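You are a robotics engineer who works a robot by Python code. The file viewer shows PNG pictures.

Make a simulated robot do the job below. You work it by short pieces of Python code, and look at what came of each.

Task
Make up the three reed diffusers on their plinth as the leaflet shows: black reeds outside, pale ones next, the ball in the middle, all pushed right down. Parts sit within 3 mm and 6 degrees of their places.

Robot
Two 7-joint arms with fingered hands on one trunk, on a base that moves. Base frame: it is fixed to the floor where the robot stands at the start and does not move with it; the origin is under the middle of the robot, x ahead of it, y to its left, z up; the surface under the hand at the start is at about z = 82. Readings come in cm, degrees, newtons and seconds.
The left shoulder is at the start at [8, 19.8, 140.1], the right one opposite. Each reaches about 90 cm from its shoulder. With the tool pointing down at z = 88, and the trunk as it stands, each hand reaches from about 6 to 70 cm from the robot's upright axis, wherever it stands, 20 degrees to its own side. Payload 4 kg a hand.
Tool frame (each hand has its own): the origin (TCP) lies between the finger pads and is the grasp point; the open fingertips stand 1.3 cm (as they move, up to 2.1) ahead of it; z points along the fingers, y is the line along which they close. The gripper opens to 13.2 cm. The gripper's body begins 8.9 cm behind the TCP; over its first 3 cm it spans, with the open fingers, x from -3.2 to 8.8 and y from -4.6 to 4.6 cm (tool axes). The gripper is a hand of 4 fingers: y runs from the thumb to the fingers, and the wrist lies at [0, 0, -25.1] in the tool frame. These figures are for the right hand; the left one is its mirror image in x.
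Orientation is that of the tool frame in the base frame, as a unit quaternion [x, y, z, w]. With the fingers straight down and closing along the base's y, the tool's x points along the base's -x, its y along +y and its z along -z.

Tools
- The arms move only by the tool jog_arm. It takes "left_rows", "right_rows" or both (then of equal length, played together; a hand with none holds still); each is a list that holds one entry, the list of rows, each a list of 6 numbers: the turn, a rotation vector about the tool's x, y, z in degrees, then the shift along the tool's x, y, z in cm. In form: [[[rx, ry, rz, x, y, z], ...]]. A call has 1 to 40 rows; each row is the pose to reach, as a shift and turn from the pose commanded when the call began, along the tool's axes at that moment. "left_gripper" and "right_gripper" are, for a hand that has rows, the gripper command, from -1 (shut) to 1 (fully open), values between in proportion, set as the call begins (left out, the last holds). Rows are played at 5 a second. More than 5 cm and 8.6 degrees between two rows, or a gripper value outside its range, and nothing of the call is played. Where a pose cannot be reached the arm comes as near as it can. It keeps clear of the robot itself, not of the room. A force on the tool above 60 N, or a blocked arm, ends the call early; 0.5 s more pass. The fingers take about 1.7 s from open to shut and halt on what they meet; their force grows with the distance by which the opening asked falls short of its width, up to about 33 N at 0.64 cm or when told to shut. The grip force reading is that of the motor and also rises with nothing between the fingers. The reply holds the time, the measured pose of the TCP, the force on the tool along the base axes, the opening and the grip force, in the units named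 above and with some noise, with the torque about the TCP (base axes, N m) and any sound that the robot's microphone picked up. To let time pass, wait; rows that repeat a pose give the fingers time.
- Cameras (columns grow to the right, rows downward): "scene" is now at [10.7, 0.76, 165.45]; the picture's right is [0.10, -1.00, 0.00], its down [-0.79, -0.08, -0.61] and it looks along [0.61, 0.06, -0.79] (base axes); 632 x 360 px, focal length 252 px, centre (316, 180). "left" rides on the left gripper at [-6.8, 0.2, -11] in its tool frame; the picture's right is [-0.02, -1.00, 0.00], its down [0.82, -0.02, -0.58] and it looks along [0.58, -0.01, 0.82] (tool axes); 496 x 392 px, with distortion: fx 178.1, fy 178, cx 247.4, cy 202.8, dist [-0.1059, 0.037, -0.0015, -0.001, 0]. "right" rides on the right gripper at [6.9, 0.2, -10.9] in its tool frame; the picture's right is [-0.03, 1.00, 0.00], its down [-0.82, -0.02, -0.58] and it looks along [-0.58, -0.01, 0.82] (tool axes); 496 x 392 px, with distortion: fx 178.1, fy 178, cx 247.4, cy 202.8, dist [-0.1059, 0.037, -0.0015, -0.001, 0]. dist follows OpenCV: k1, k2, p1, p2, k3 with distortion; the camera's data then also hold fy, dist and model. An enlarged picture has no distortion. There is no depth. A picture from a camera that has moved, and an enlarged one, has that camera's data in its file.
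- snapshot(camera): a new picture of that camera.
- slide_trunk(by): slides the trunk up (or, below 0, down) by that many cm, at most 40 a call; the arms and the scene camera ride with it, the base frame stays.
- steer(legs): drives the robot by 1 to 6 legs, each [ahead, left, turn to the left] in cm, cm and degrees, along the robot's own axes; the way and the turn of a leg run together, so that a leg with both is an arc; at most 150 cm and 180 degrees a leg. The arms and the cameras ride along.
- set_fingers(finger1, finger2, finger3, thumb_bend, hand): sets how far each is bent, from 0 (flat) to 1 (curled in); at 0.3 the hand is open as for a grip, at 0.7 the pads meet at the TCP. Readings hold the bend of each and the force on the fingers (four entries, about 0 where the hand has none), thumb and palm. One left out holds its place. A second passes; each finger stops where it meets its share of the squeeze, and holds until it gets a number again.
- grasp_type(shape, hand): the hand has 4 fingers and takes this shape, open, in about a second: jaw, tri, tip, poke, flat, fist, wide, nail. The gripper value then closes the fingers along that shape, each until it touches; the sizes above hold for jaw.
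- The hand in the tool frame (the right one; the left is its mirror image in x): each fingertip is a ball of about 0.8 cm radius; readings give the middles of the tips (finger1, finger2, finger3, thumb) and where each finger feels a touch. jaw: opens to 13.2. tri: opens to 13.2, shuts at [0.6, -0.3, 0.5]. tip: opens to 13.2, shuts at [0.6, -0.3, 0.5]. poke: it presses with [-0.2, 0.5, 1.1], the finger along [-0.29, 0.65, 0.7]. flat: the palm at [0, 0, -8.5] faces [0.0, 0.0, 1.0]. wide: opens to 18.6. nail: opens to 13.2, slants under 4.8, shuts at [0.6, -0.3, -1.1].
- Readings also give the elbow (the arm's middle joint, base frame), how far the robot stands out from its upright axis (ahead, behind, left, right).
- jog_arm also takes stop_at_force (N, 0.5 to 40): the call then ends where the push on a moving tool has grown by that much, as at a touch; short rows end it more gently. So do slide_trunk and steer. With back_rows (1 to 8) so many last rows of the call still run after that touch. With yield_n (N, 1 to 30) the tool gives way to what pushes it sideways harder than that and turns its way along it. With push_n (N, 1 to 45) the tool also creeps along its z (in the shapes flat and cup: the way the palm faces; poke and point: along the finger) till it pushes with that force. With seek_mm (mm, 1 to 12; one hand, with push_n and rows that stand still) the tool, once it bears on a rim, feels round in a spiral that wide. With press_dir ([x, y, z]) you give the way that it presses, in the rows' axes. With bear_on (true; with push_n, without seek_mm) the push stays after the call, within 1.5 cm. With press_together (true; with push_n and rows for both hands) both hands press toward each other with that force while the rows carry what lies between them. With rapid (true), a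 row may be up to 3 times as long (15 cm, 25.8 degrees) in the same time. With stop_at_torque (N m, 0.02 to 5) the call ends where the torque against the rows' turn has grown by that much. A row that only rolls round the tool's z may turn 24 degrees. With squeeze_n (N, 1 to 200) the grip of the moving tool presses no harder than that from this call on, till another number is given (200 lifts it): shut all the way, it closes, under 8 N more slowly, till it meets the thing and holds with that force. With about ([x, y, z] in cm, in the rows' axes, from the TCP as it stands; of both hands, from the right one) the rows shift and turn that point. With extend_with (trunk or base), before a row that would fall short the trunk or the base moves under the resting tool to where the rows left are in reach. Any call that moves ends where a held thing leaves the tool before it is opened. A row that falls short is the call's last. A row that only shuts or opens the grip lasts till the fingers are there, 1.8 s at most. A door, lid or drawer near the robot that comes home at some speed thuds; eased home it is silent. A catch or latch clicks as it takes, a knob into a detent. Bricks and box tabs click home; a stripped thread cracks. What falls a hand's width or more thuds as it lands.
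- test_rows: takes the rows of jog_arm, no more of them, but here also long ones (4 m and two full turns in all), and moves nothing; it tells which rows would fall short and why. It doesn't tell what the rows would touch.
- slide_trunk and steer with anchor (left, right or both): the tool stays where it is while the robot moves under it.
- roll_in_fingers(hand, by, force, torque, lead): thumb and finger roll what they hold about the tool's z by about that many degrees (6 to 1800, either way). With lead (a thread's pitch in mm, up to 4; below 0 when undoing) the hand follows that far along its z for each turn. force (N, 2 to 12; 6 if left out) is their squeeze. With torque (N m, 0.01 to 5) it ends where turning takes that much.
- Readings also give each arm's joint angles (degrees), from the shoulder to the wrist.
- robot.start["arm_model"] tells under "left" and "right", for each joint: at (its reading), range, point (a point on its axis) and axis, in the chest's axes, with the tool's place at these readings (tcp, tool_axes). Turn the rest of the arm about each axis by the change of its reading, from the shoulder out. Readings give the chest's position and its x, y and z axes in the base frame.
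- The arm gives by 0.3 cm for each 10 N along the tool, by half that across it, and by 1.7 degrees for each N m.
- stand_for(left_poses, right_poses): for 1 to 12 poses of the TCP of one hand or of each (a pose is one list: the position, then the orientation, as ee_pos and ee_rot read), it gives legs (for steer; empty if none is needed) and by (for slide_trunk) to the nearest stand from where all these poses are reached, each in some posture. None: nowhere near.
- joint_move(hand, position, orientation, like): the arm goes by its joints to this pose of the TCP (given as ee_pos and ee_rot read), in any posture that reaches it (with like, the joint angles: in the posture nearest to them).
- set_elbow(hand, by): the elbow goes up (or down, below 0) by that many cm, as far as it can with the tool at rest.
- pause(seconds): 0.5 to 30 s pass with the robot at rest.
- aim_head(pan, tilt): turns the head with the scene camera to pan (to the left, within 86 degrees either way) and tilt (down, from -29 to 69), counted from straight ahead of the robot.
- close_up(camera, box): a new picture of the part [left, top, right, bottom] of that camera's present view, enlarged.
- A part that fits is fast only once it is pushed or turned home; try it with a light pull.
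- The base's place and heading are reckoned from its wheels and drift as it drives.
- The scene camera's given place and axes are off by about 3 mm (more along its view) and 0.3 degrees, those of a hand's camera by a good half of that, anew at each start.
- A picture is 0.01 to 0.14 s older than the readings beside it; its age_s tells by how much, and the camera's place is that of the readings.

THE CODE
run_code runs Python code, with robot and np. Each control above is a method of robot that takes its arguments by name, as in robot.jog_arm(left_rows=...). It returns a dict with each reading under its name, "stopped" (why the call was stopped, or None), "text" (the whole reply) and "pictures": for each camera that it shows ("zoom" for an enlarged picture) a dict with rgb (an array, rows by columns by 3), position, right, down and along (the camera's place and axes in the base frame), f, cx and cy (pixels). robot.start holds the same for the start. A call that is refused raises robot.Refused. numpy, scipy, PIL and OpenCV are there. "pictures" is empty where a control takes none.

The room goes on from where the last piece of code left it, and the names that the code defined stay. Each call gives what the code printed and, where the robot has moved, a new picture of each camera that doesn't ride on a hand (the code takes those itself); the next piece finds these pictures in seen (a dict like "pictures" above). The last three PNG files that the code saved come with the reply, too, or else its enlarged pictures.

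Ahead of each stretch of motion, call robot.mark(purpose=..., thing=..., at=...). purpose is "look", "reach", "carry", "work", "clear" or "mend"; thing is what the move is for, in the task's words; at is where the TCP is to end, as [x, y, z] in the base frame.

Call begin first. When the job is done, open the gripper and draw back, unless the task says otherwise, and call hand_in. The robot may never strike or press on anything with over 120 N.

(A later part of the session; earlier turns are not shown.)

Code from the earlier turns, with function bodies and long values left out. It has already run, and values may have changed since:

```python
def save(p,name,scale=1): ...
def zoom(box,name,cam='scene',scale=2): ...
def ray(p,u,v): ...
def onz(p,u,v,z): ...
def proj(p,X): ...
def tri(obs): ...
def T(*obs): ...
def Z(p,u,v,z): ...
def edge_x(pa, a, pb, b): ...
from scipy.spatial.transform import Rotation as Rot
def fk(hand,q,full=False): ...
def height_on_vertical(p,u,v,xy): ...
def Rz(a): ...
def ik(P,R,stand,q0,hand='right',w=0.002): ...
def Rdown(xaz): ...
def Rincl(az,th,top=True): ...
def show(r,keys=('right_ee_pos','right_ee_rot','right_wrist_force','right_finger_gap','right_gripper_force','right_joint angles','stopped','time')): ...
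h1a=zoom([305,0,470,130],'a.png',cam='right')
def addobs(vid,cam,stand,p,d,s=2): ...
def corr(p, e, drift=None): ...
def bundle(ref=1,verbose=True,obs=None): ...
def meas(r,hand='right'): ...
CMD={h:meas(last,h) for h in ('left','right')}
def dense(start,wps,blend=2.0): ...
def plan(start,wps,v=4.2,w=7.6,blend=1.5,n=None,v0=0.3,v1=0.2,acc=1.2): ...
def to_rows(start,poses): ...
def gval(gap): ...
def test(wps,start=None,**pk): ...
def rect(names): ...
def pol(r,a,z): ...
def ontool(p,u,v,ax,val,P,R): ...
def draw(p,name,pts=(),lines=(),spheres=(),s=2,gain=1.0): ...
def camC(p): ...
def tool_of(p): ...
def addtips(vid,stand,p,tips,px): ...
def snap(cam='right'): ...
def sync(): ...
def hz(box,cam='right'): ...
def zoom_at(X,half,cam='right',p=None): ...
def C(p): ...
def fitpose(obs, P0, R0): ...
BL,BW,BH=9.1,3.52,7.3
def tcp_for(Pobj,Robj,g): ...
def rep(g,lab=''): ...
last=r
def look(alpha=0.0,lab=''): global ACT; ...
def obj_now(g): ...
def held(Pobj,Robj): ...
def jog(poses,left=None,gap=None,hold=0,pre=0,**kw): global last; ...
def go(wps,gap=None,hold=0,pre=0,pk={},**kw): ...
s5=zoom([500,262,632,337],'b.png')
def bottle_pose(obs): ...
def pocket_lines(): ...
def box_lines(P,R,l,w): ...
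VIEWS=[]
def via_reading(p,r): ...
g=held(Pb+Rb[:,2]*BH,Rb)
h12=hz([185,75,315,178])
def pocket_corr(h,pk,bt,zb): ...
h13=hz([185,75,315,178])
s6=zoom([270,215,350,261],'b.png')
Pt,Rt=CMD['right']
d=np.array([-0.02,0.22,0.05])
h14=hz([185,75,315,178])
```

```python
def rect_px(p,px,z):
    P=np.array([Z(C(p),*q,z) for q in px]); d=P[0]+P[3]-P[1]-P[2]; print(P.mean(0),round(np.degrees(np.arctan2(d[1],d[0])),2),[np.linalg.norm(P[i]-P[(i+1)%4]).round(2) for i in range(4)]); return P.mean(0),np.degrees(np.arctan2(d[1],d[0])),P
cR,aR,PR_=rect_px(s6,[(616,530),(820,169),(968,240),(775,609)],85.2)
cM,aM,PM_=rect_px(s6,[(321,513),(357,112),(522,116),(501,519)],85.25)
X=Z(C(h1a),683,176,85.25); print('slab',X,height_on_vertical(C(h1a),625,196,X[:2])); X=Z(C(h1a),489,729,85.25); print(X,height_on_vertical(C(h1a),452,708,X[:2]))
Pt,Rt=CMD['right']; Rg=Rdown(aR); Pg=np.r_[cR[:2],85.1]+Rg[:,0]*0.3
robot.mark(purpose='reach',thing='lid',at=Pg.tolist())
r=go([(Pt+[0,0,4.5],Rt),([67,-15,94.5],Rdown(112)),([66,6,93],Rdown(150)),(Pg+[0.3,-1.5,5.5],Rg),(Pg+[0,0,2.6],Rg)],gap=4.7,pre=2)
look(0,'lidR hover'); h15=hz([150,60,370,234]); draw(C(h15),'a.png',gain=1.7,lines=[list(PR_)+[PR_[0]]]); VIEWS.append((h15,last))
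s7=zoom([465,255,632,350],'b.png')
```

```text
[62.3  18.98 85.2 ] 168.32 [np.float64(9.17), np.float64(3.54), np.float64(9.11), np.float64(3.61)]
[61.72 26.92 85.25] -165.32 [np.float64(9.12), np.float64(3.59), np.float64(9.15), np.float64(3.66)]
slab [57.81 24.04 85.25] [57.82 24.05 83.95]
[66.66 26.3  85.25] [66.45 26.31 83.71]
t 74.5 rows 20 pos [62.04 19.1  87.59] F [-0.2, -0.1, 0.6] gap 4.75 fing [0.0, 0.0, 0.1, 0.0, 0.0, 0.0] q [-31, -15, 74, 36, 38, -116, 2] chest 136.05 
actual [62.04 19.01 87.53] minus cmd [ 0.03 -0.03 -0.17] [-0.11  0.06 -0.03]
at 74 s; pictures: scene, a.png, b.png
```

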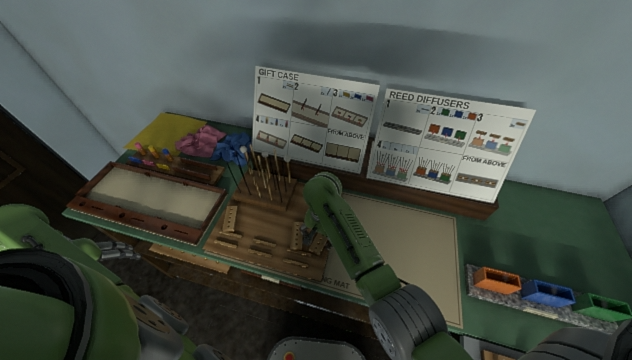

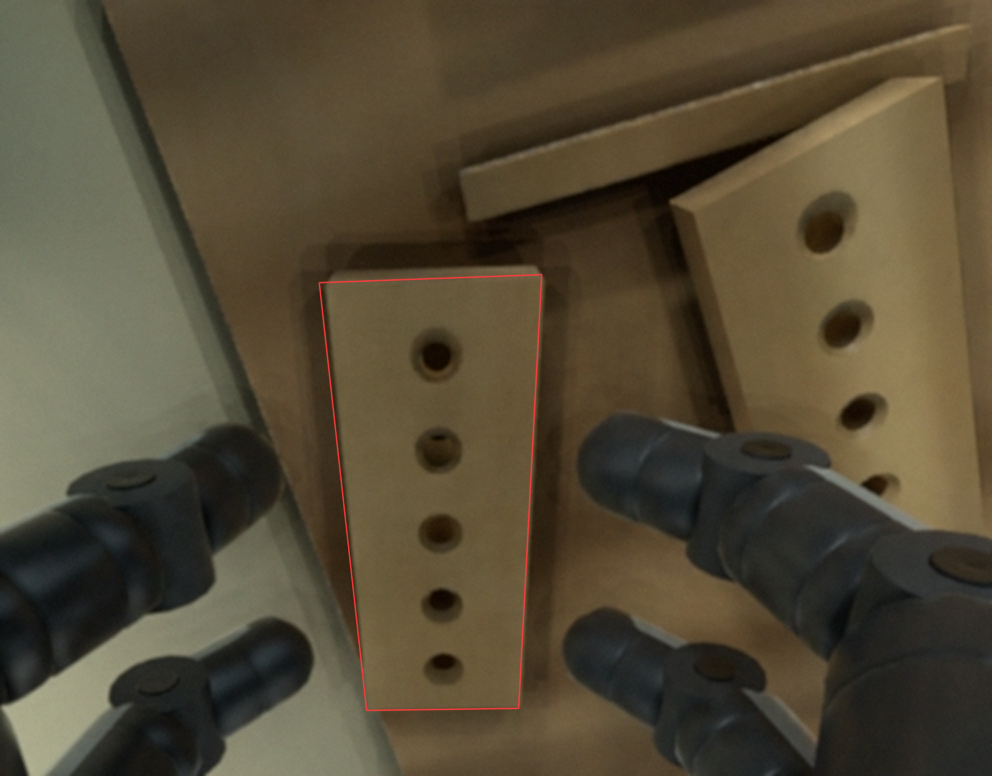

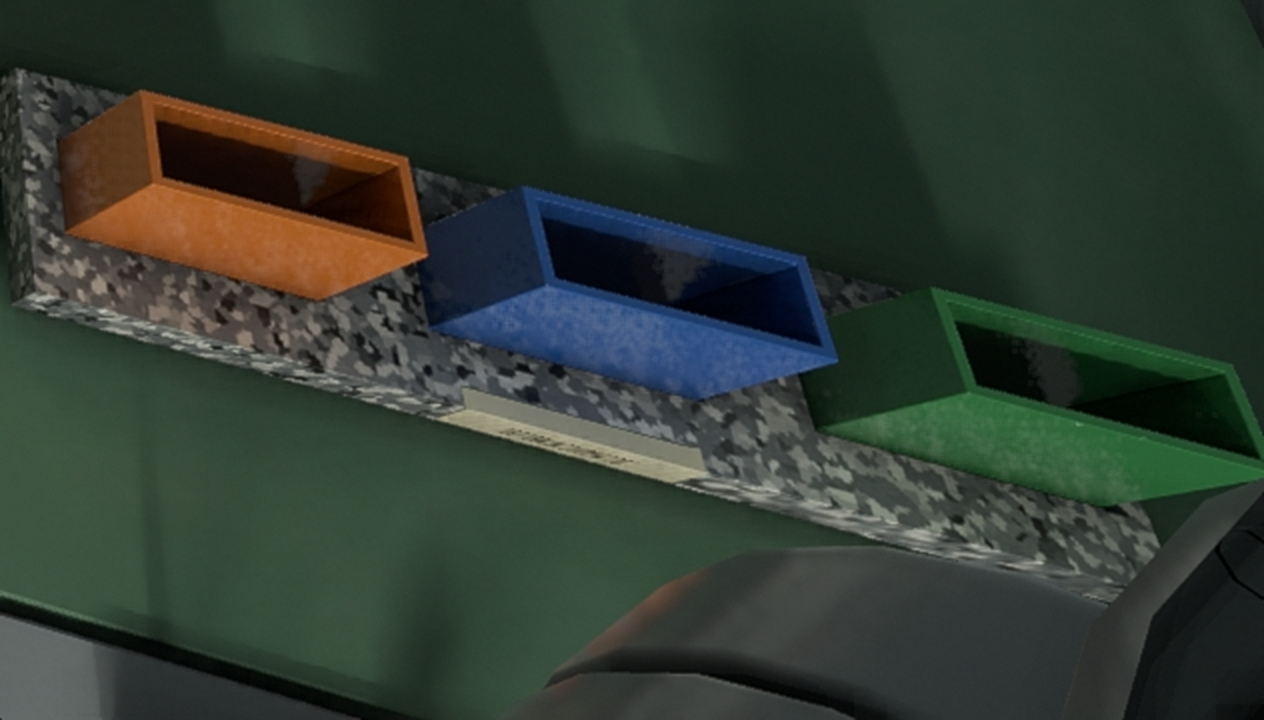

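```python
h16=hz([205,115,288,180]); draw(C(h16),'a.png',gain=2.6); print(h16['f'],C(h16)['position'])
```

```text
1023.9 [55.81 20.48 98.36]
at 74 s; pictures: a.png
```

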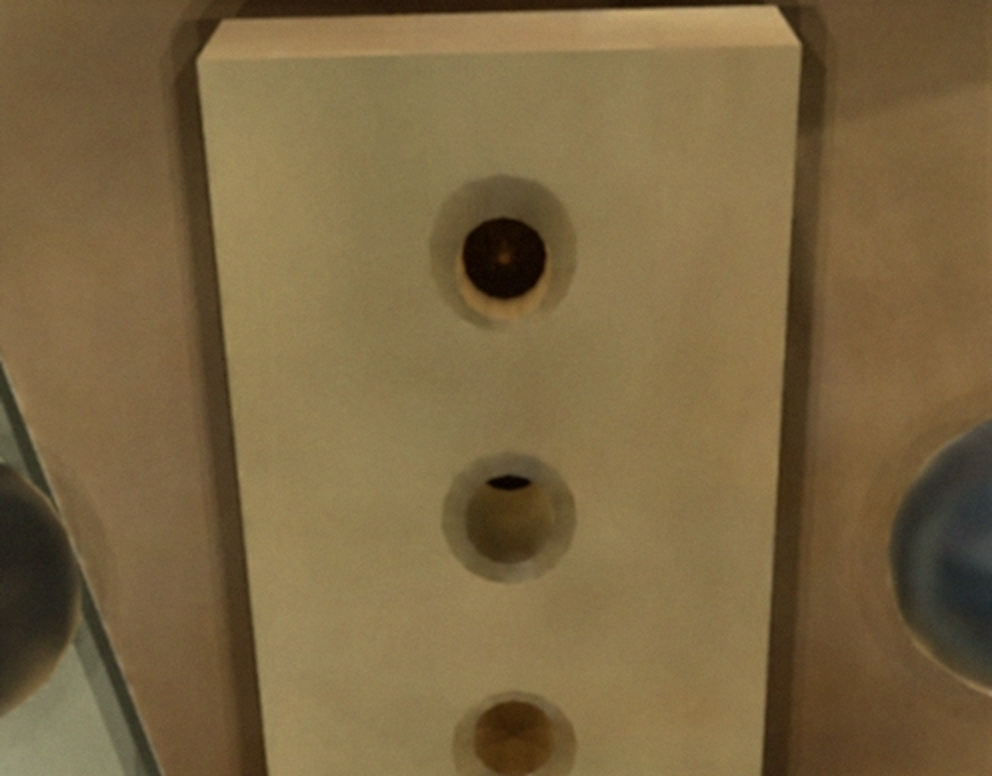

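```python
p=C(h16); ax=Rdown(aR)[:,0]; zt=85.2
f=lambda u,v,z: Z(p,u,v,z)
print('lid width',np.linalg.norm(f(198,60,zt)-f(802,45,zt)),'slab',height_on_vertical(p,222,19,f(198,60,zt)[:2]),height_on_vertical(p,778,6,f(802,45,zt)[:2]))
print('chamfer dia',np.linalg.norm(f(429,252,zt)-f(577,250,zt)),np.linalg.norm(f(441,517,zt)-f(577,515,zt)),'bore',np.linalg.norm(f(456,268,zt-.2)-f(551,268,zt-.2)),'exit',np.linalg.norm(f(462,257,83.2)-f(546,257,83.2)))
s=lambda X:(X-cR)@ax
print('hole1 top',s(f(503,174,zt)),s(f(503,331,zt)),'bore',s(f(503,217,zt-.2)),s(f(503,319,zt-.2)),'exit far edge',s(f(504,299,83.2)))
print('hole2 top',s(f(509,451,zt)),s(f(509,583,zt)),'bore',s(f(509,474,zt-.2)),s(f(510,563,zt-.2)),'exit far edge',s(f(509,490,83.2)))
print('hole3 top',s(f(514,691,zt)),'end',s(f(500,52,zt)))
Pt,Rt=CMD['right']
r=go([(Pt+[0,0,-2.5],Rt)],pk=dict(v=1.0),stop_at_force=5)
if not r['stopped']:
    r=jog([CMD['right']],gap=0,squeeze_n=14)
look(0,'lidR grip'); h17=hz([155,80,375,254]); draw(C(h17),'a.png',gain=1.8)
```

```text
lid width 3.5461728561210064 slab [57.52 18.22 83.82] [58.26 21.71 83.83]
chamfer dia 0.9152306703290929 0.9057142744466702 bore 0.5990949917153647 exit 0.5992882876835726
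hole1 top 3.8367824375595205 2.902169664832736 bore 3.5418698938921342 2.9204199329906504 exit far edge 2.557330541953105
hole2 top 2.1304074769500545 1.2193409332683003 bore 1.9054038740398704 1.281190348983208 exit far edge 1.1398190252999387
hole3 top 0.4182861304918769 end 4.511680712672383
t 75.9 rows 4 pos [62.06 18.93 85.08] F [0.3, -0.4, 0.5] gap 4.75 fing [0.1, 0.0, 0.1, 0.0, 0.0, 0.1] q [-31, -14, 69, 36, 36, -111, -1] chest 136.05 
t 77.2 rows 1 pos [62.06 18.93 85.1 ] F [0.4, 0.4, -1.3] gap 3.26 fing [11.0, 11.7, 10.9, 0.0, 11.9, 0.1] q [-31, -14, 69, 36, 36, -111, -1] chest 136.05 
actual [62.12 18.93 85.11] minus cmd [ 0.11 -0.11 -0.09] [-0.12 -0.01 -0.  ]
at 77 s; pictures: scene, a.png
```

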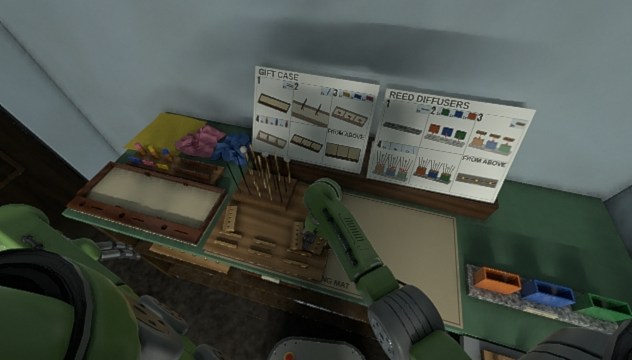

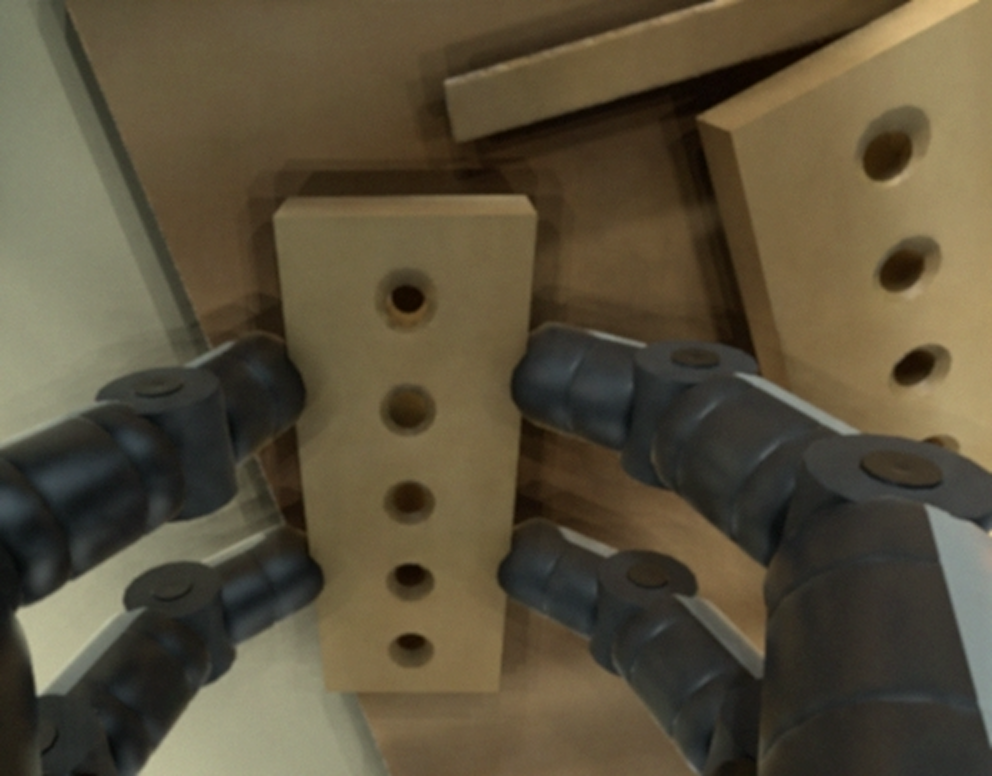

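```python
LH=1.38
def lid_pose(obs):
    loc={'nl':(BL/2,-BW/2,0),'nr':(BL/2,BW/2,0),'fr':(-BL/2,BW/2,0),'fl':(-BL/2,-BW/2,0),'bl':(BL/2,-BW/2,LH),'br':(BL/2,BW/2,LH)}
    Pt,Rt=ACT; ob=[(C(p),loc[k],*uv) for p,d in obs for k,uv in d.items()]
    P,R=fitpose(ob,Pt,Rt); print('in tool',Rt.T@(P-Pt),np.degrees(Rot.from_matrix(Rt.T@R).as_rotvec()),'world top',P); return P,R
Pl,Rl=lid_pose([(h17,dict(nl=(275,215),nr=(538,212),fr=(499,692),fl=(326,690),bl=(287,198),br=(526,195)))])
Rl=Rdown(np.degrees(np.arctan2(Rl[1,0],Rl[0,0])))
g=held(Pl+Rl[:,2]*LH,Rl)
RIM={}
RIM['L']=rect_px(s7,[(157,182),(429,257),(409,158),(141,90)],90.45)
RIM['M']=rect_px(s7,[(549,282),(838,362),(806,258),(525,185)],90.45)
RIM['R']=rect_px(s5,[(868,437),(1256,541),(1201,404),(822,305)],90.45)
Pt,Rt=CMD['right']; Pe,Re=tcp_for(np.r_[62.87,-58.65,91.65],Rdown(90.1),g)
robot.mark(purpose='carry',thing='lid',at=(Pe-[0,0,1.2]).tolist())
r=go([(Pt+[0,0,3],Rt),([66,6,93],Rdown(150)),([67,-18,95],Rdown(115)),(Pe+[0.5,14,2.6],Rdown(94)),(Pe+[0,2,2.2],Re),(Pe,Re)],hold=2,pk=dict(blend=1.0))
look(0,'lid over green'); rep(g)
h18=hz([185,75,315,178]); draw(C(h18),'a.png',gain=1.5); VIEWS.append((h18,last)); h18b=hz([165,60,375,226]); draw(C(h18b),'b.png',gain=1.5,lines=box_lines(*obj_now(g),BL,BW)+box_lines(np.r_[62.87,-58.65,90.45],Rdown(90.1),BL,BW))
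```

```text
fit rms 0.63
in tool [-0.17 -0.04 -0.11] [-0.48  0.48  0.94] world top [62.28 18.86 85.22]
[ 62.83 -32.72  90.45] 89.73 [np.float64(9.03), np.float64(3.58), np.float64(9.2), np.float64(3.43)]
[ 62.95 -45.7   90.45] 89.46 [np.float64(9.01), np.float64(3.55), np.float64(9.08), np.float64(3.44)]
[ 63.05 -58.8   90.45] 89.75 [np.float64(9.09), np.float64(3.5), np.float64(9.18), np.float64(3.51)]
t 83.3 rows 26 pos [ 62.87 -58.46  92.78] F [-0.4, 0.0, -0.5] gap 3.26 fing [11.0, 11.5, 11.0, 0.1, 11.5, 0.1] q [67, 42, 30, 16, 35, -108, -23] chest 135.85 
actual [ 62.91 -58.42  93.  ] minus cmd [0.   0.05 0.08] [-0.07  0.21  0.1 ]
 obj [ 62.87 -58.6   91.73] az 90.2 z axis [-0.004, -0.001, -1.0]
at 83 s; pictures: scene, a.png, b.png
```

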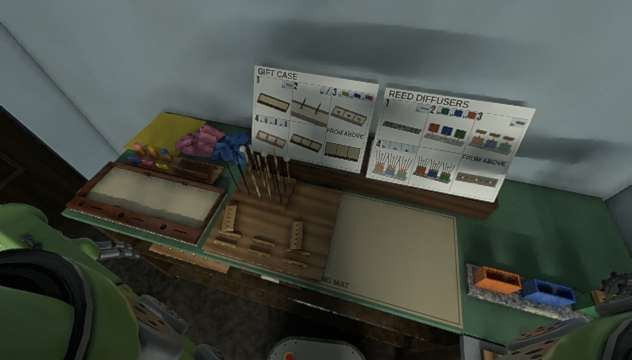

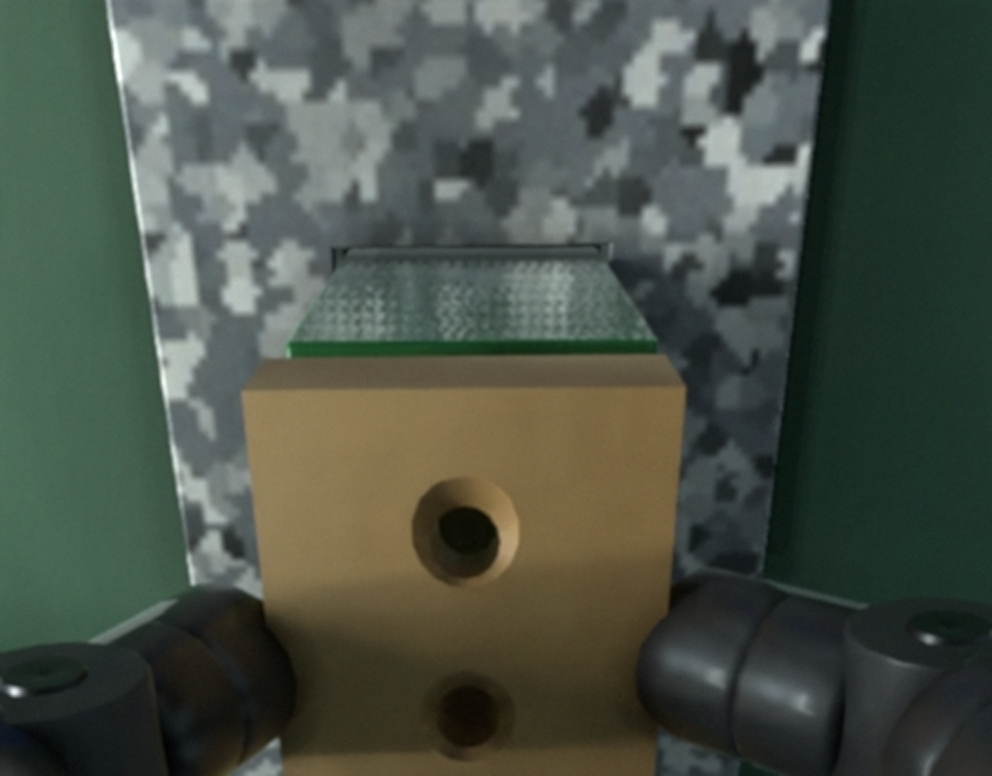

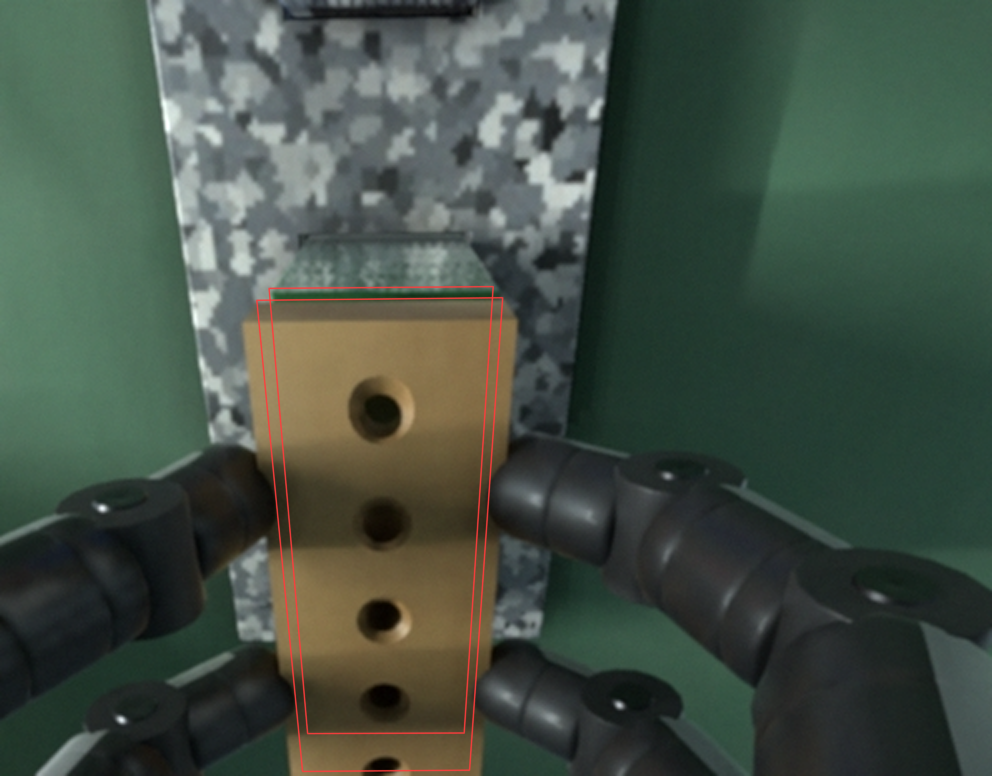

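```python
def lid_corr(h,rim,low):
    P,R=obj_now(g); a,b=Z(C(h),*rim[0],90.45),Z(C(h),*rim[1],90.45); a2,b2=Z(C(h),*low[0],P[2]),Z(C(h),*low[1],P[2]); print(a,b,a2,b2,np.linalg.norm(a-b),np.linalg.norm(a2-b2))
    d=((a+b)-(a2+b2))/2; d[2]=0; print('corr',d); return d
d=lid_corr(h18,[(288,343),(656,341)],[(263,360),(667,353)])
Pt,Rt=CMD['right']; dy=-0.4; d=d+np.array([np.radians(-dy)*-4.55,0,0]); print(d); Rn=Rz(dy)@Rt
r=jog([(Pt+d+[0,0,-0.25],Rn),(Pt+d+[0,0,-0.4],Rn)]+plan((Pt+d+[0,0,-0.4],Rn),[(Pt+d+[0,0,-1.8],Rn)],v=0.25,v0=0.1),stop_at_force=5)
look(0,'lid on green'); rep(g); h19=hz([185,75,315,178]); draw(C(h19),'a.png',gain=1.5); VIEWS.append((h19,last)); print(last['right_ft_torque'])
```

```text
[ 61.13 -54.17  90.45] [ 64.72 -54.17  90.45] [ 61.08 -54.1   91.73] [ 64.66 -54.06  91.73] 3.5831382863554557 3.579209106549494
corr [ 0.06 -0.09  0.  ]
[ 0.03 -0.09  0.  ]
t 85.3 rows 8 pos [ 63.13 -58.58  91.89] F [0.1, 0.4, 1.4] gap 3.26 fing [12.2, 11.9, 11.8, 0.0, 12.2, 0.0] q [67, 44, 27, 17, 34, -107, -23] chest 135.85 STOP stopped in row 8 (right hand): the force on the tool changed by as much as was asked; the 
actual [ 63.   -58.5   91.92] minus cmd [ 0.07  0.07 -0.  ] [ 0.02  0.16 -0.08]
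 obj [ 62.96 -58.67  90.65] az 89.62 z axis [-0.003, 0.0, -1.0]
[0.01, -0.02, 0.0]
at 85 s; pictures: scene, a.png
```

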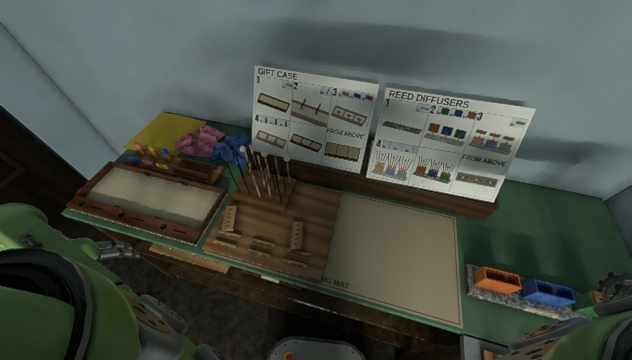

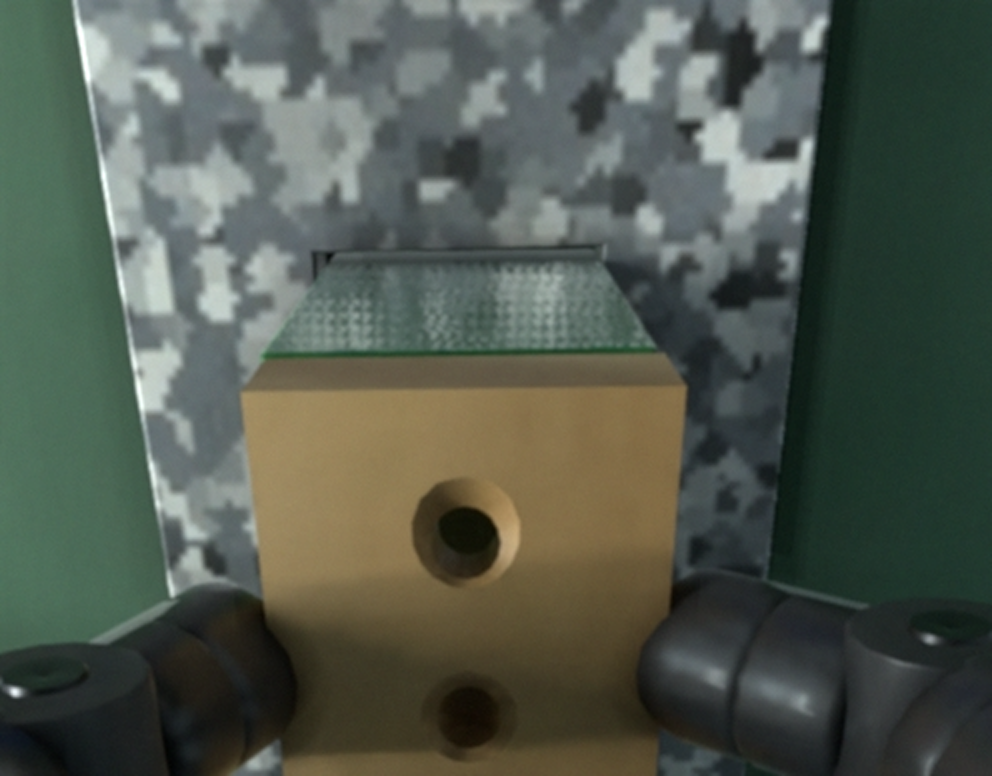

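```python
Pt,Rt=CMD['right']; robot.mark(purpose='work',thing='lid',at=(Pt-[0,0,0.2]).tolist())
r=go([(Pt+[-0.03,0,-0.7],Rt)],pk=dict(v=0.15,v0=0.1,v1=0.1),stop_at_force=12)
look(0,'lid pressed'); rep(g); h20=hz([205,105,290,172]); draw(C(h20),'a.png',gain=1.5); VIEWS.append((h20,last))
```

```text
t 86.5 rows 5 pos [ 63.1  -58.49  91.83] F [-0.1, 1.7, 11.3] gap 3.27 fing [12.6, 12.1, 12.5, 0.0, 13.3, 0.0] q [67, 45, 26, 17, 34, -106, -23] chest 135.77 
actual [ 63.04 -58.43  91.88] minus cmd [0.14 0.14 0.66] [-0.22 -0.03 -0.04]
 obj [ 63.   -58.61  90.61] az 89.66 z axis [0.001, -0.004, -1.0]
at 87 s; pictures: scene, a.png
```

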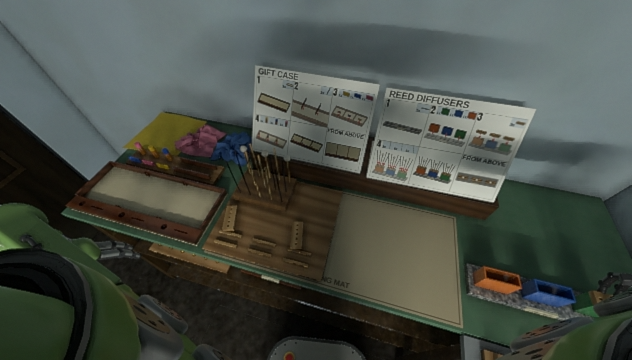

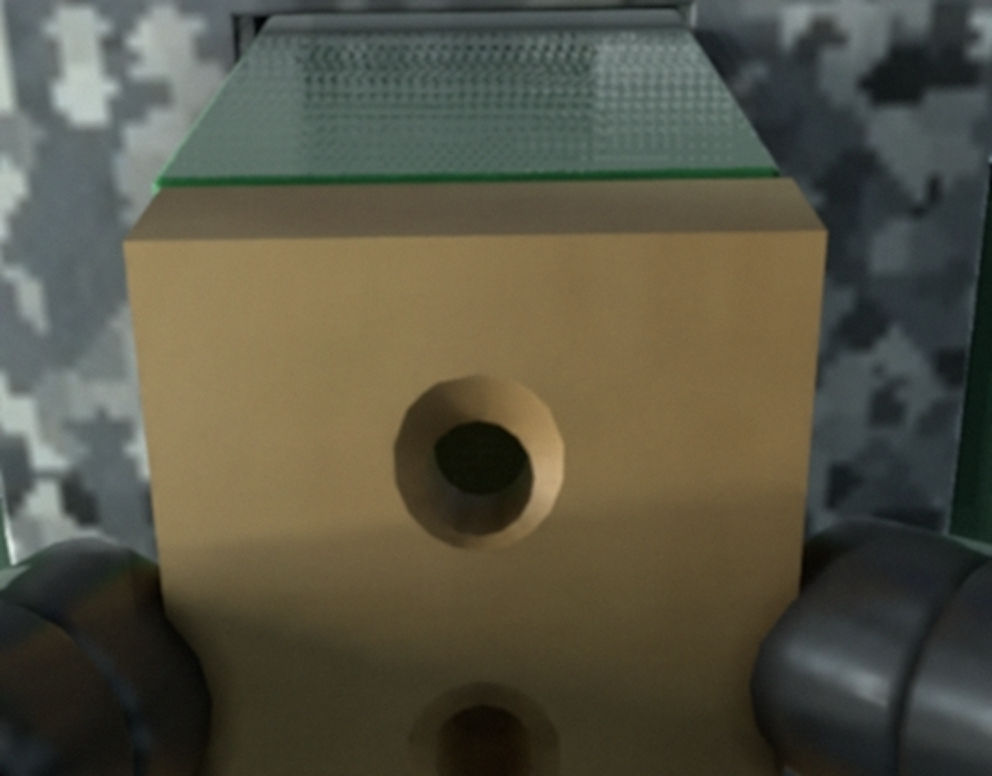

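```python
CMD['right']=(CMD['right'][0],CMD['right'][1]); Pt,Rt=CMD['right']
aM%=360; Rg=Rdown(aM); Pg=np.r_[cM[:2],85.2]+Rg[:,0]*0.3
robot.mark(purpose='reach',thing='lid',at=Pg.tolist())
poses=[(Pt+[0,0,0.5],Rt)]*2+plan((Pt+[0,0,0.5],Rt),[(Pt+[0,0.2,4.5],Rt),([64,-40,96],Rdown(98)),([67,-15,95],Rdown(130)),([65,10,93],Rdown(170)),(Pg+[0.3,-2.5,5.5],Rg),(Pg+[0,0,2.5],Rg)])
r=jog(poses,gap=4.8)
look(0,'lidM hover'); h21=hz([150,60,370,234]); draw(C(h21),'a.png',gain=1.7,lines=[list(PM_)+[PM_[0]]]); VIEWS.append((h21,last))
s8=hz([560,280,632,321],'scene'); draw(s8,'b.png',gain=1.6)
```

```text
t 93.3 rows 28 pos [61.49 26.92 87.7 ] F [0.4, 0.8, 0.3] gap 4.9 fing [0.1, 0.0, 0.1, 0.0, 0.0, 0.0] q [-39, 1, 63, 30, 38, -114, -18] chest 135.41 
actual [61.43 26.86 87.55] minus cmd [-0.    0.01 -0.15] [-0.07 -0.21 -0.29]
at 93 s; pictures: scene, a.png, b.png
```

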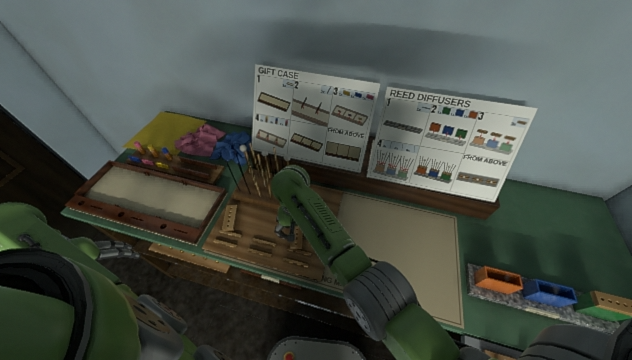

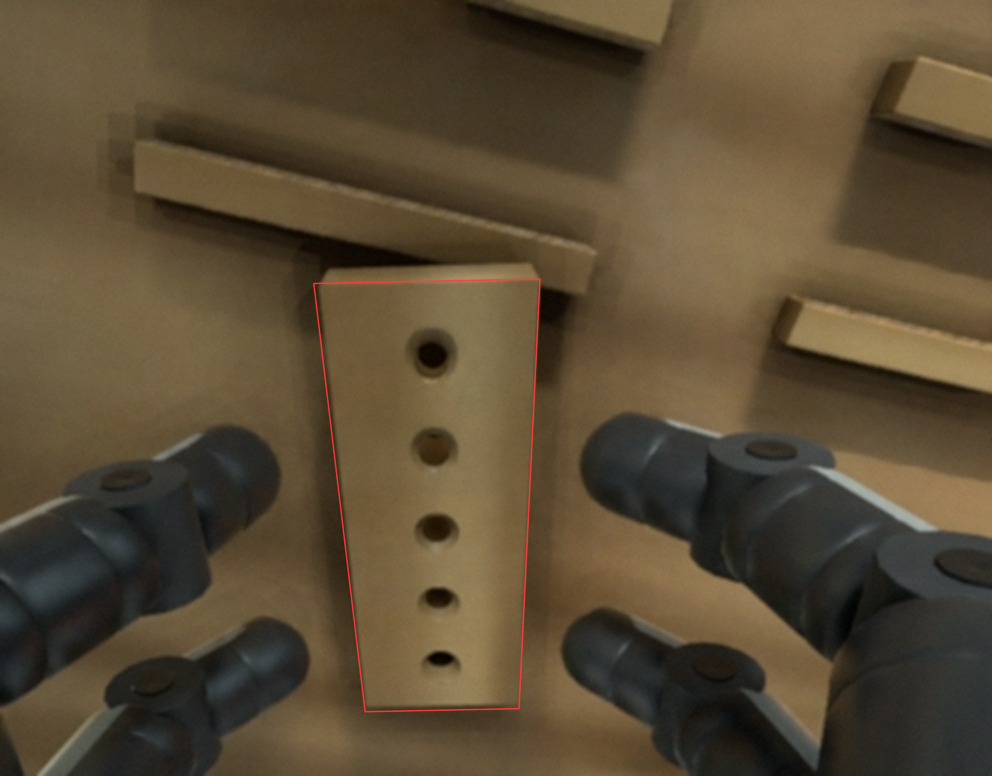

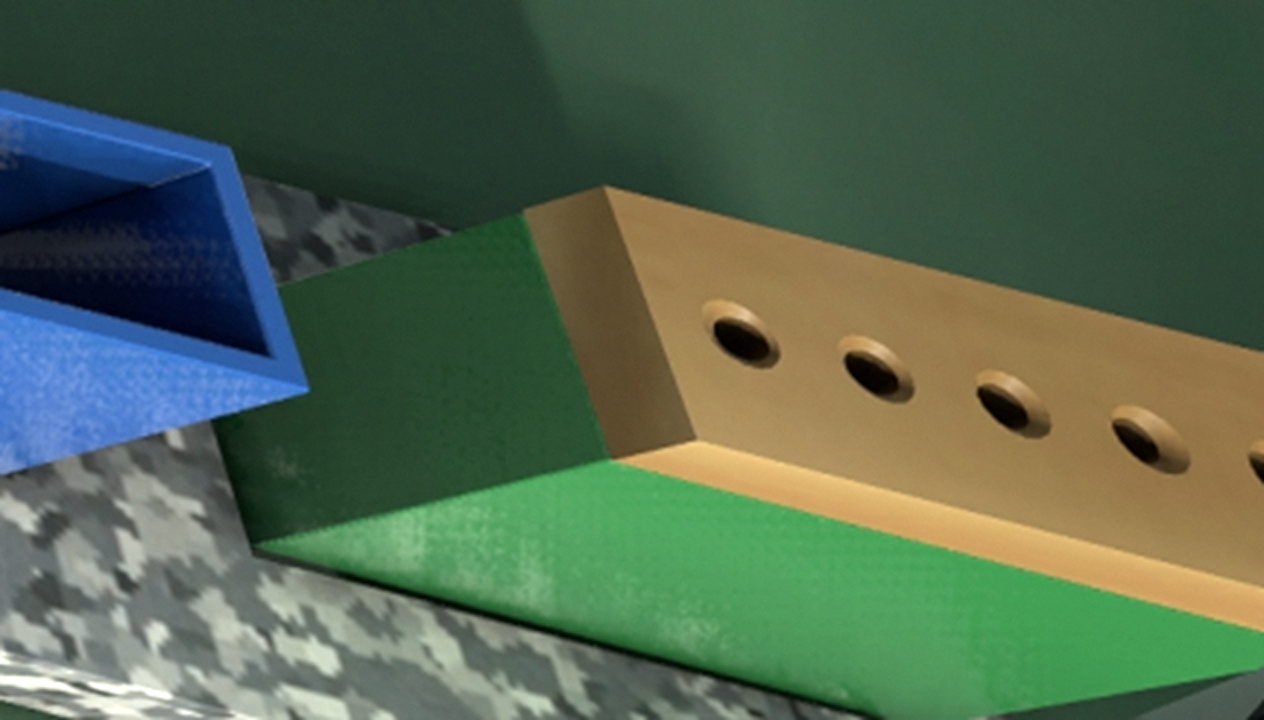

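```python
X=Z(C(s8),608,460,90.45); print(X,height_on_vertical(C(s8),694,440,X[:2]),height_on_vertical(C(s8),252,546,X[:2]))
Pt,Rt=CMD['right']
r=go([(Pt+[0,0,-2.5],Rt)],pk=dict(v=1.0),stop_at_force=5)
if not r['stopped']:
    r=jog([CMD['right']],gap=0,squeeze_n=12)
look(0,'lidM grip'); h22=hz([155,80,375,254]); draw(C(h22),'a.png',gain=1.8)
```

```text
[ 61.31 -54.15  90.45] [ 61.3  -54.15  91.85] [ 61.31 -54.15  84.08]
t 94.8 rows 4 pos [61.4  26.82 85.22] F [-0.2, 0.0, -0.4] gap 4.9 fing [0.1, 0.1, 0.0, 0.0, 0.0, 0.0] q [-39, 2, 59, 30, 36, -110, -20] chest 135.41 
t 96.3 rows 1 pos [61.4  26.82 85.22] F [-0.4, 0.4, 0.2] gap 3.4 fing [9.7, 10.3, 9.9, 0.0, 10.0, 0.1] q [-39, 2, 59, 30, 36, -110, -20] chest 135.41 
actual [61.35 26.76 85.26] minus cmd [-0.08 -0.08  0.06] [-0.05 -0.1  -0.23]
at 96 s; pictures: scene, a.png
```

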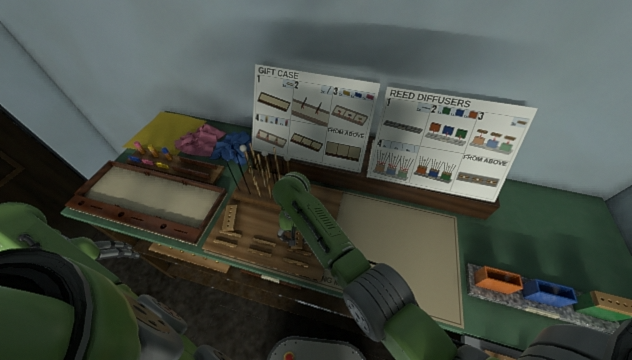

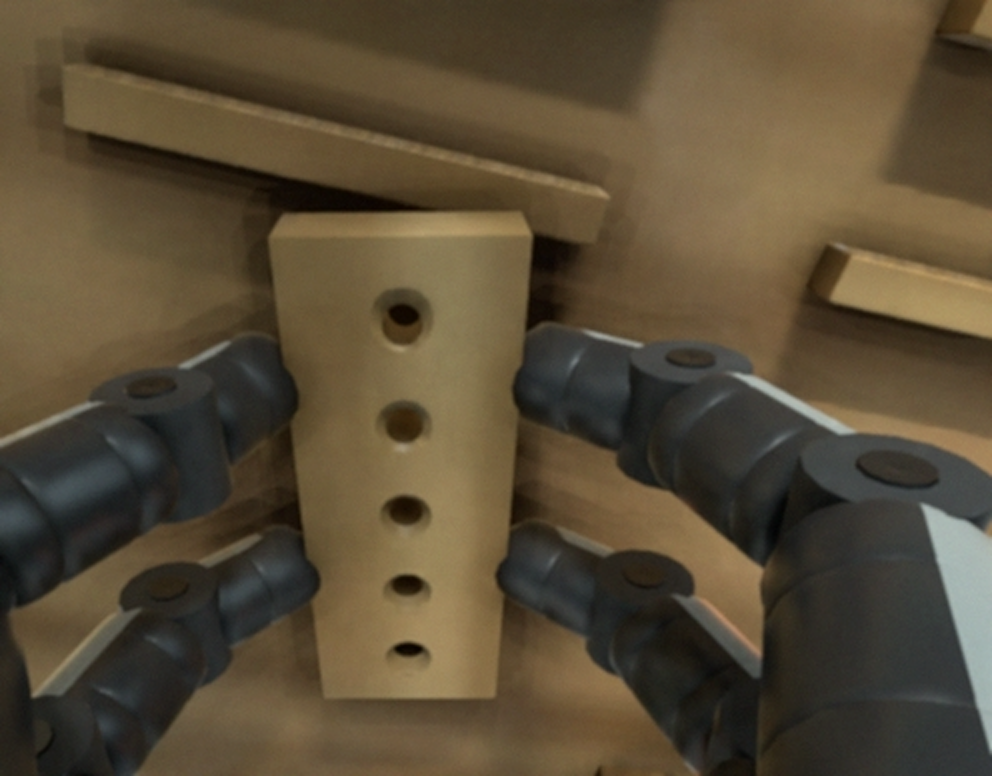

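```python
Pl,Rl=lid_pose([(h22,dict(nl=(269,238),nr=(533,235),fr=(497,697),fl=(324,698),bl=(282,213),br=(522,211)))]); print(Rl[:,2])
g=held(Pl+Rl[:,2]*LH,Rl)
Pt,Rt=CMD['right']; Pe,Re=tcp_for(np.r_[62.9,-45.68,91.55],Rdown(89.7),g)
robot.mark(purpose='carry',thing='lid',at=(Pe-[0,0,1.1]).tolist())
r=go([(Pt+[0,0,3],Rt),([65,12,92.5],Rdown(170)),([67,-12,95],Rdown(125)),(Pe+[0.5,12,2.6],Rdown(94)),(Pe+[0,2,2.0],Re),(Pe,Re)],hold=2,pk=dict(blend=1.0))
look(0,'lid over blue'); rep(g)
h23=hz([185,75,315,178]); draw(C(h23),'a.png',gain=1.5); VIEWS.append((h23,last))
```

```text
fit rms 0.43
in tool [-0.39 -0.1  -0.22] [-0.27  2.29  0.81] world top [61.76 26.76 85.48]
[-0.04 -0.01 -1.  ]
t 102.1 rows 25 pos [ 63.02 -45.34  92.55] F [-0.3, -0.3, -0.6] gap 3.42 fing [9.3, 10.2, 9.7, 0.0, 9.7, 0.1] q [57, 1, 71, 27, 39, -120, -7] chest 135.48 
actual [ 62.93 -45.25  92.66] minus cmd [-0.07  0.04 -0.04] [-0.01  0.23 -0.05]
 obj [ 62.83 -45.64  91.51] az 89.65 z axis [-0.004, -0.0, -1.0]
at 102 s; pictures: scene, a.png
```

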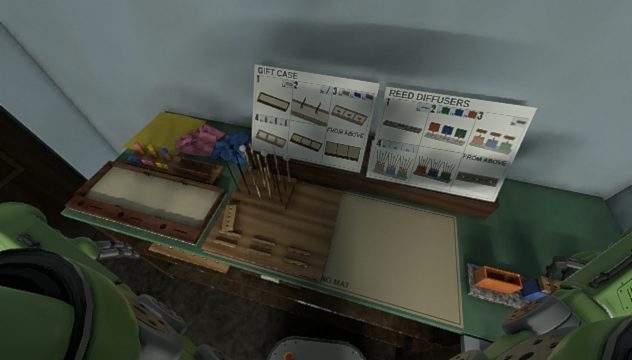

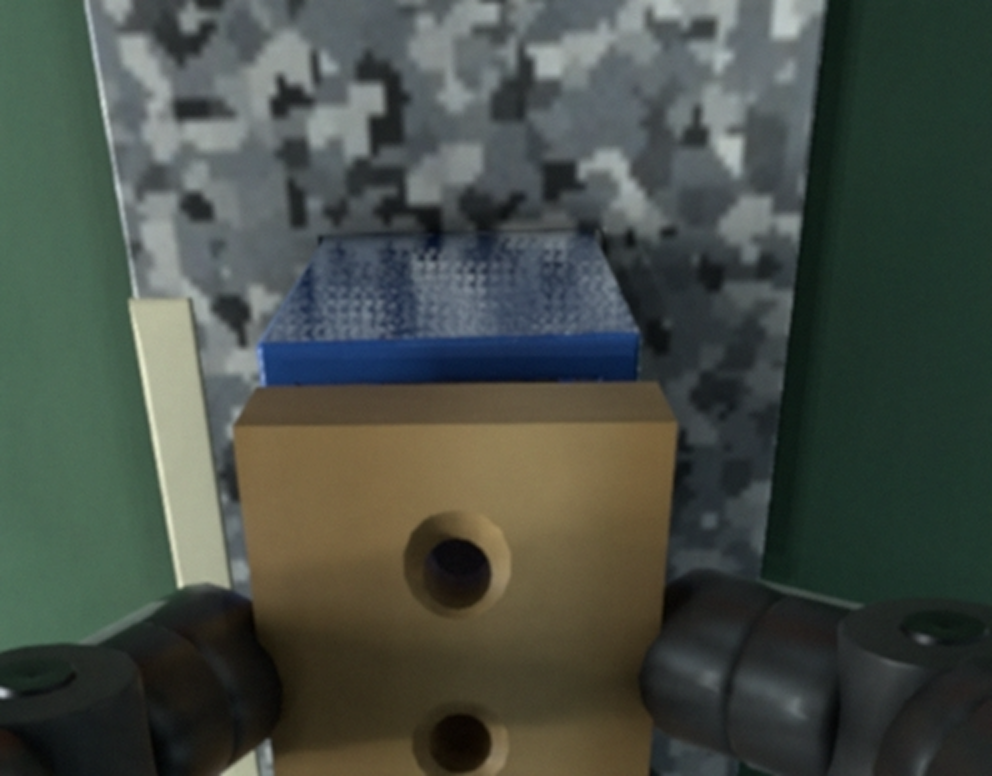

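```python
d=lid_corr(h23,[(259,346),(640,333)],[(255,387),(657,381)])
Pt,Rt=CMD['right']; dy=0.7; d=d+np.array([np.radians(dy)*4.2,0,0]); print(d); Rn=Rz(dy)@Rt
r=jog([(Pt+d+[0,0,-0.15],Rn),(Pt+d+[0,0,-0.3],Rn)]+plan((Pt+d+[0,0,-0.3],Rn),[(Pt+d+[0,0,-1.7],Rn)],v=0.25,v0=0.1),stop_at_force=8)
look(0,'lid on blue'); rep(g); h24=hz([185,75,315,178]); draw(C(h24),'a.png',gain=1.5); VIEWS.append((h24,last)); print(last['right_ft_torque'])
```

```text
[ 60.99 -41.    90.45] [ 64.56 -40.95  90.45] [ 61.09 -41.12  91.51] [ 64.61 -41.13  91.51] 3.5677743734363014 3.51865444583948
corr [-0.08  0.15  0.  ]
[-0.03  0.15  0.  ]
t 104.0 rows 8 pos [ 63.05 -45.21  92.09] F [-0.9, 1.5, 2.6] gap 3.43 fing [9.5, 10.9, 11.4, 0.0, 9.6, 0.0] q [57, 0, 70, 27, 38, -119, -8] chest 135.48 STOP stopped in row 7 (right hand): the force on the tool changed by as much as was asked; the 
actual [ 63.06 -45.19  92.08] minus cmd [ 0.08 -0.04 -0.  ] [-0.61  0.33 -0.25]
 obj [ 62.95 -45.59  90.93] az 90.15 z axis [-0.006, -0.011, -1.0]
[-0.16, -0.04, -0.03]
at 104 s; pictures: scene, a.png
```

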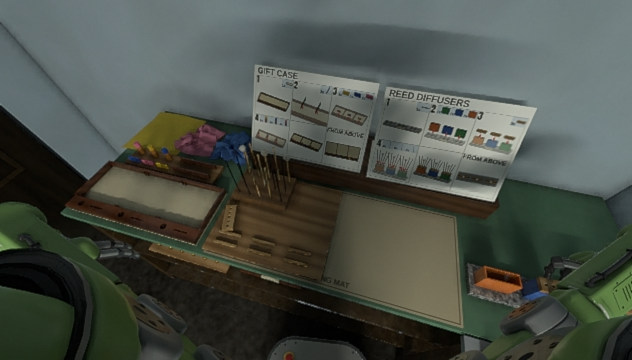

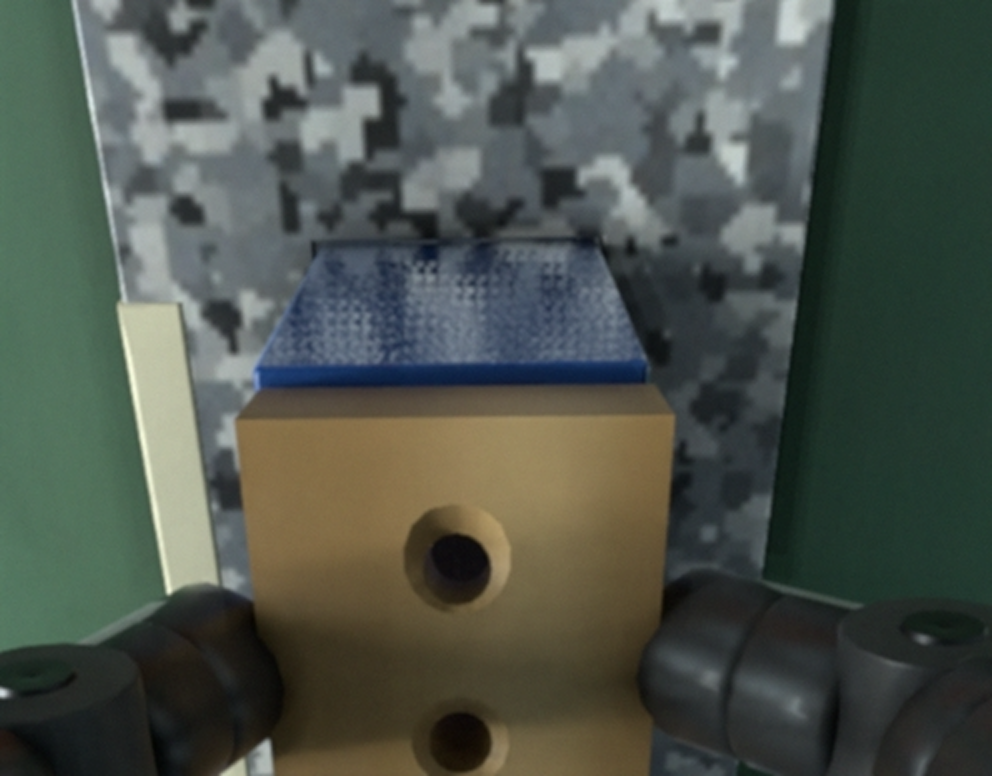

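```python
Pt,Rt=CMD['right']; d=np.array([-0.03,0.2,0.05])
r=jog([(Pt+d,Rt)]*2+plan((Pt+d,Rt),[(Pt+d+[0,0,-1.1],Rt)],v=0.25,v0=0.1),stop_at_force=8)
look(0,'lid on blue'); rep(g); h24=hz([185,75,315,178]); draw(C(h24),'a.png',gain=1.5); VIEWS.append((h24,last)); print(last['right_ft_torque'])
```

```text
t 106.0 rows 7 pos [ 63.01 -44.95  91.79] F [-0.5, -0.3, 2.8] gap 3.43 fing [10.8, 10.0, 10.4, 0.0, 10.6, 0.1] q [57, 0, 70, 27, 38, -118, -8] chest 135.48 STOP stopped in row 7 (right hand): the force on the tool changed by as much as was asked; the 
actual [ 62.92 -44.99  91.79] minus cmd [-0.02 -0.04 -0.  ] [ 0.09  0.15 -0.19]
 obj [ 62.82 -45.37  90.65] az 90.21 z axis [-0.003, 0.002, -1.0]
[0.04, -0.07, -0.01]
at 106 s; pictures: scene, a.png
```

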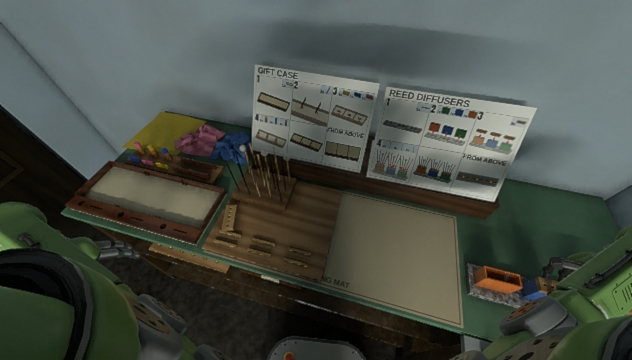

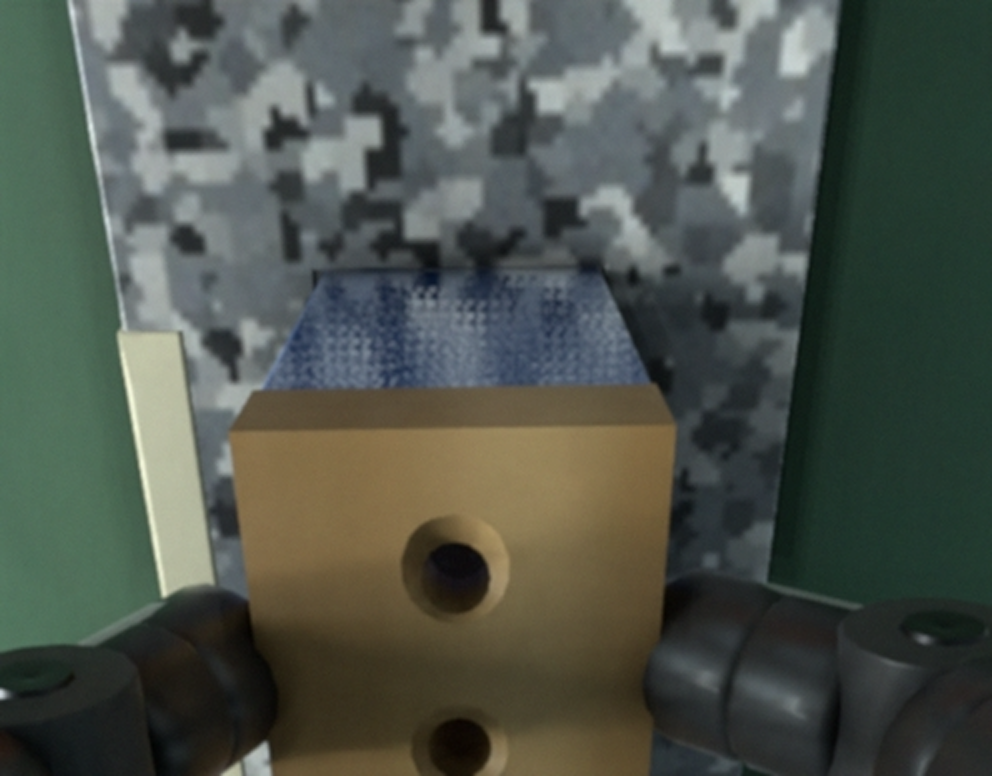

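```python
Pt,Rt=CMD['right']; d=np.array([0.04,-0.1,0.0]); robot.mark(purpose='work',thing='lid',at=(Pt-[0,0,0.1]).tolist())
r=jog([(Pt+d,Rt),(Pt+d+[0,0,-0.2],Rt),(Pt+d+[0,0,-0.4],Rt),(Pt+d+[0,0,-0.55],Rt)],stop_at_force=9)
look(0,'lid on blue'); rep(g); h24=hz([185,75,315,178]); draw(C(h24),'a.png',gain=1.5); VIEWS.append((h24,last)); print(last['right_ft_torque'])
s9=hz([190,195,270,241],'scene'); draw(s9,'b.png',gain=1.6)
```

```text
t 107.0 rows 4 pos [ 63.01 -44.96  91.61] F [0.0, -3.5, 9.4] gap 3.44 fing [11.3, 10.3, 10.3, 0.0, 11.4, 0.1] q [57, 0, 70, 27, 38, -118, -8] chest 135.54 
actual [ 62.96 -45.11  91.82] minus cmd [-0.02 -0.06  0.58] [ 0.09 -0.02 -0.24]
 obj [ 62.87 -45.49  90.68] az 90.16 z axis [0.0, 0.002, -1.0]
[0.16, 0.0, 0.0]
at 107 s; pictures: scene, a.png, b.png
```

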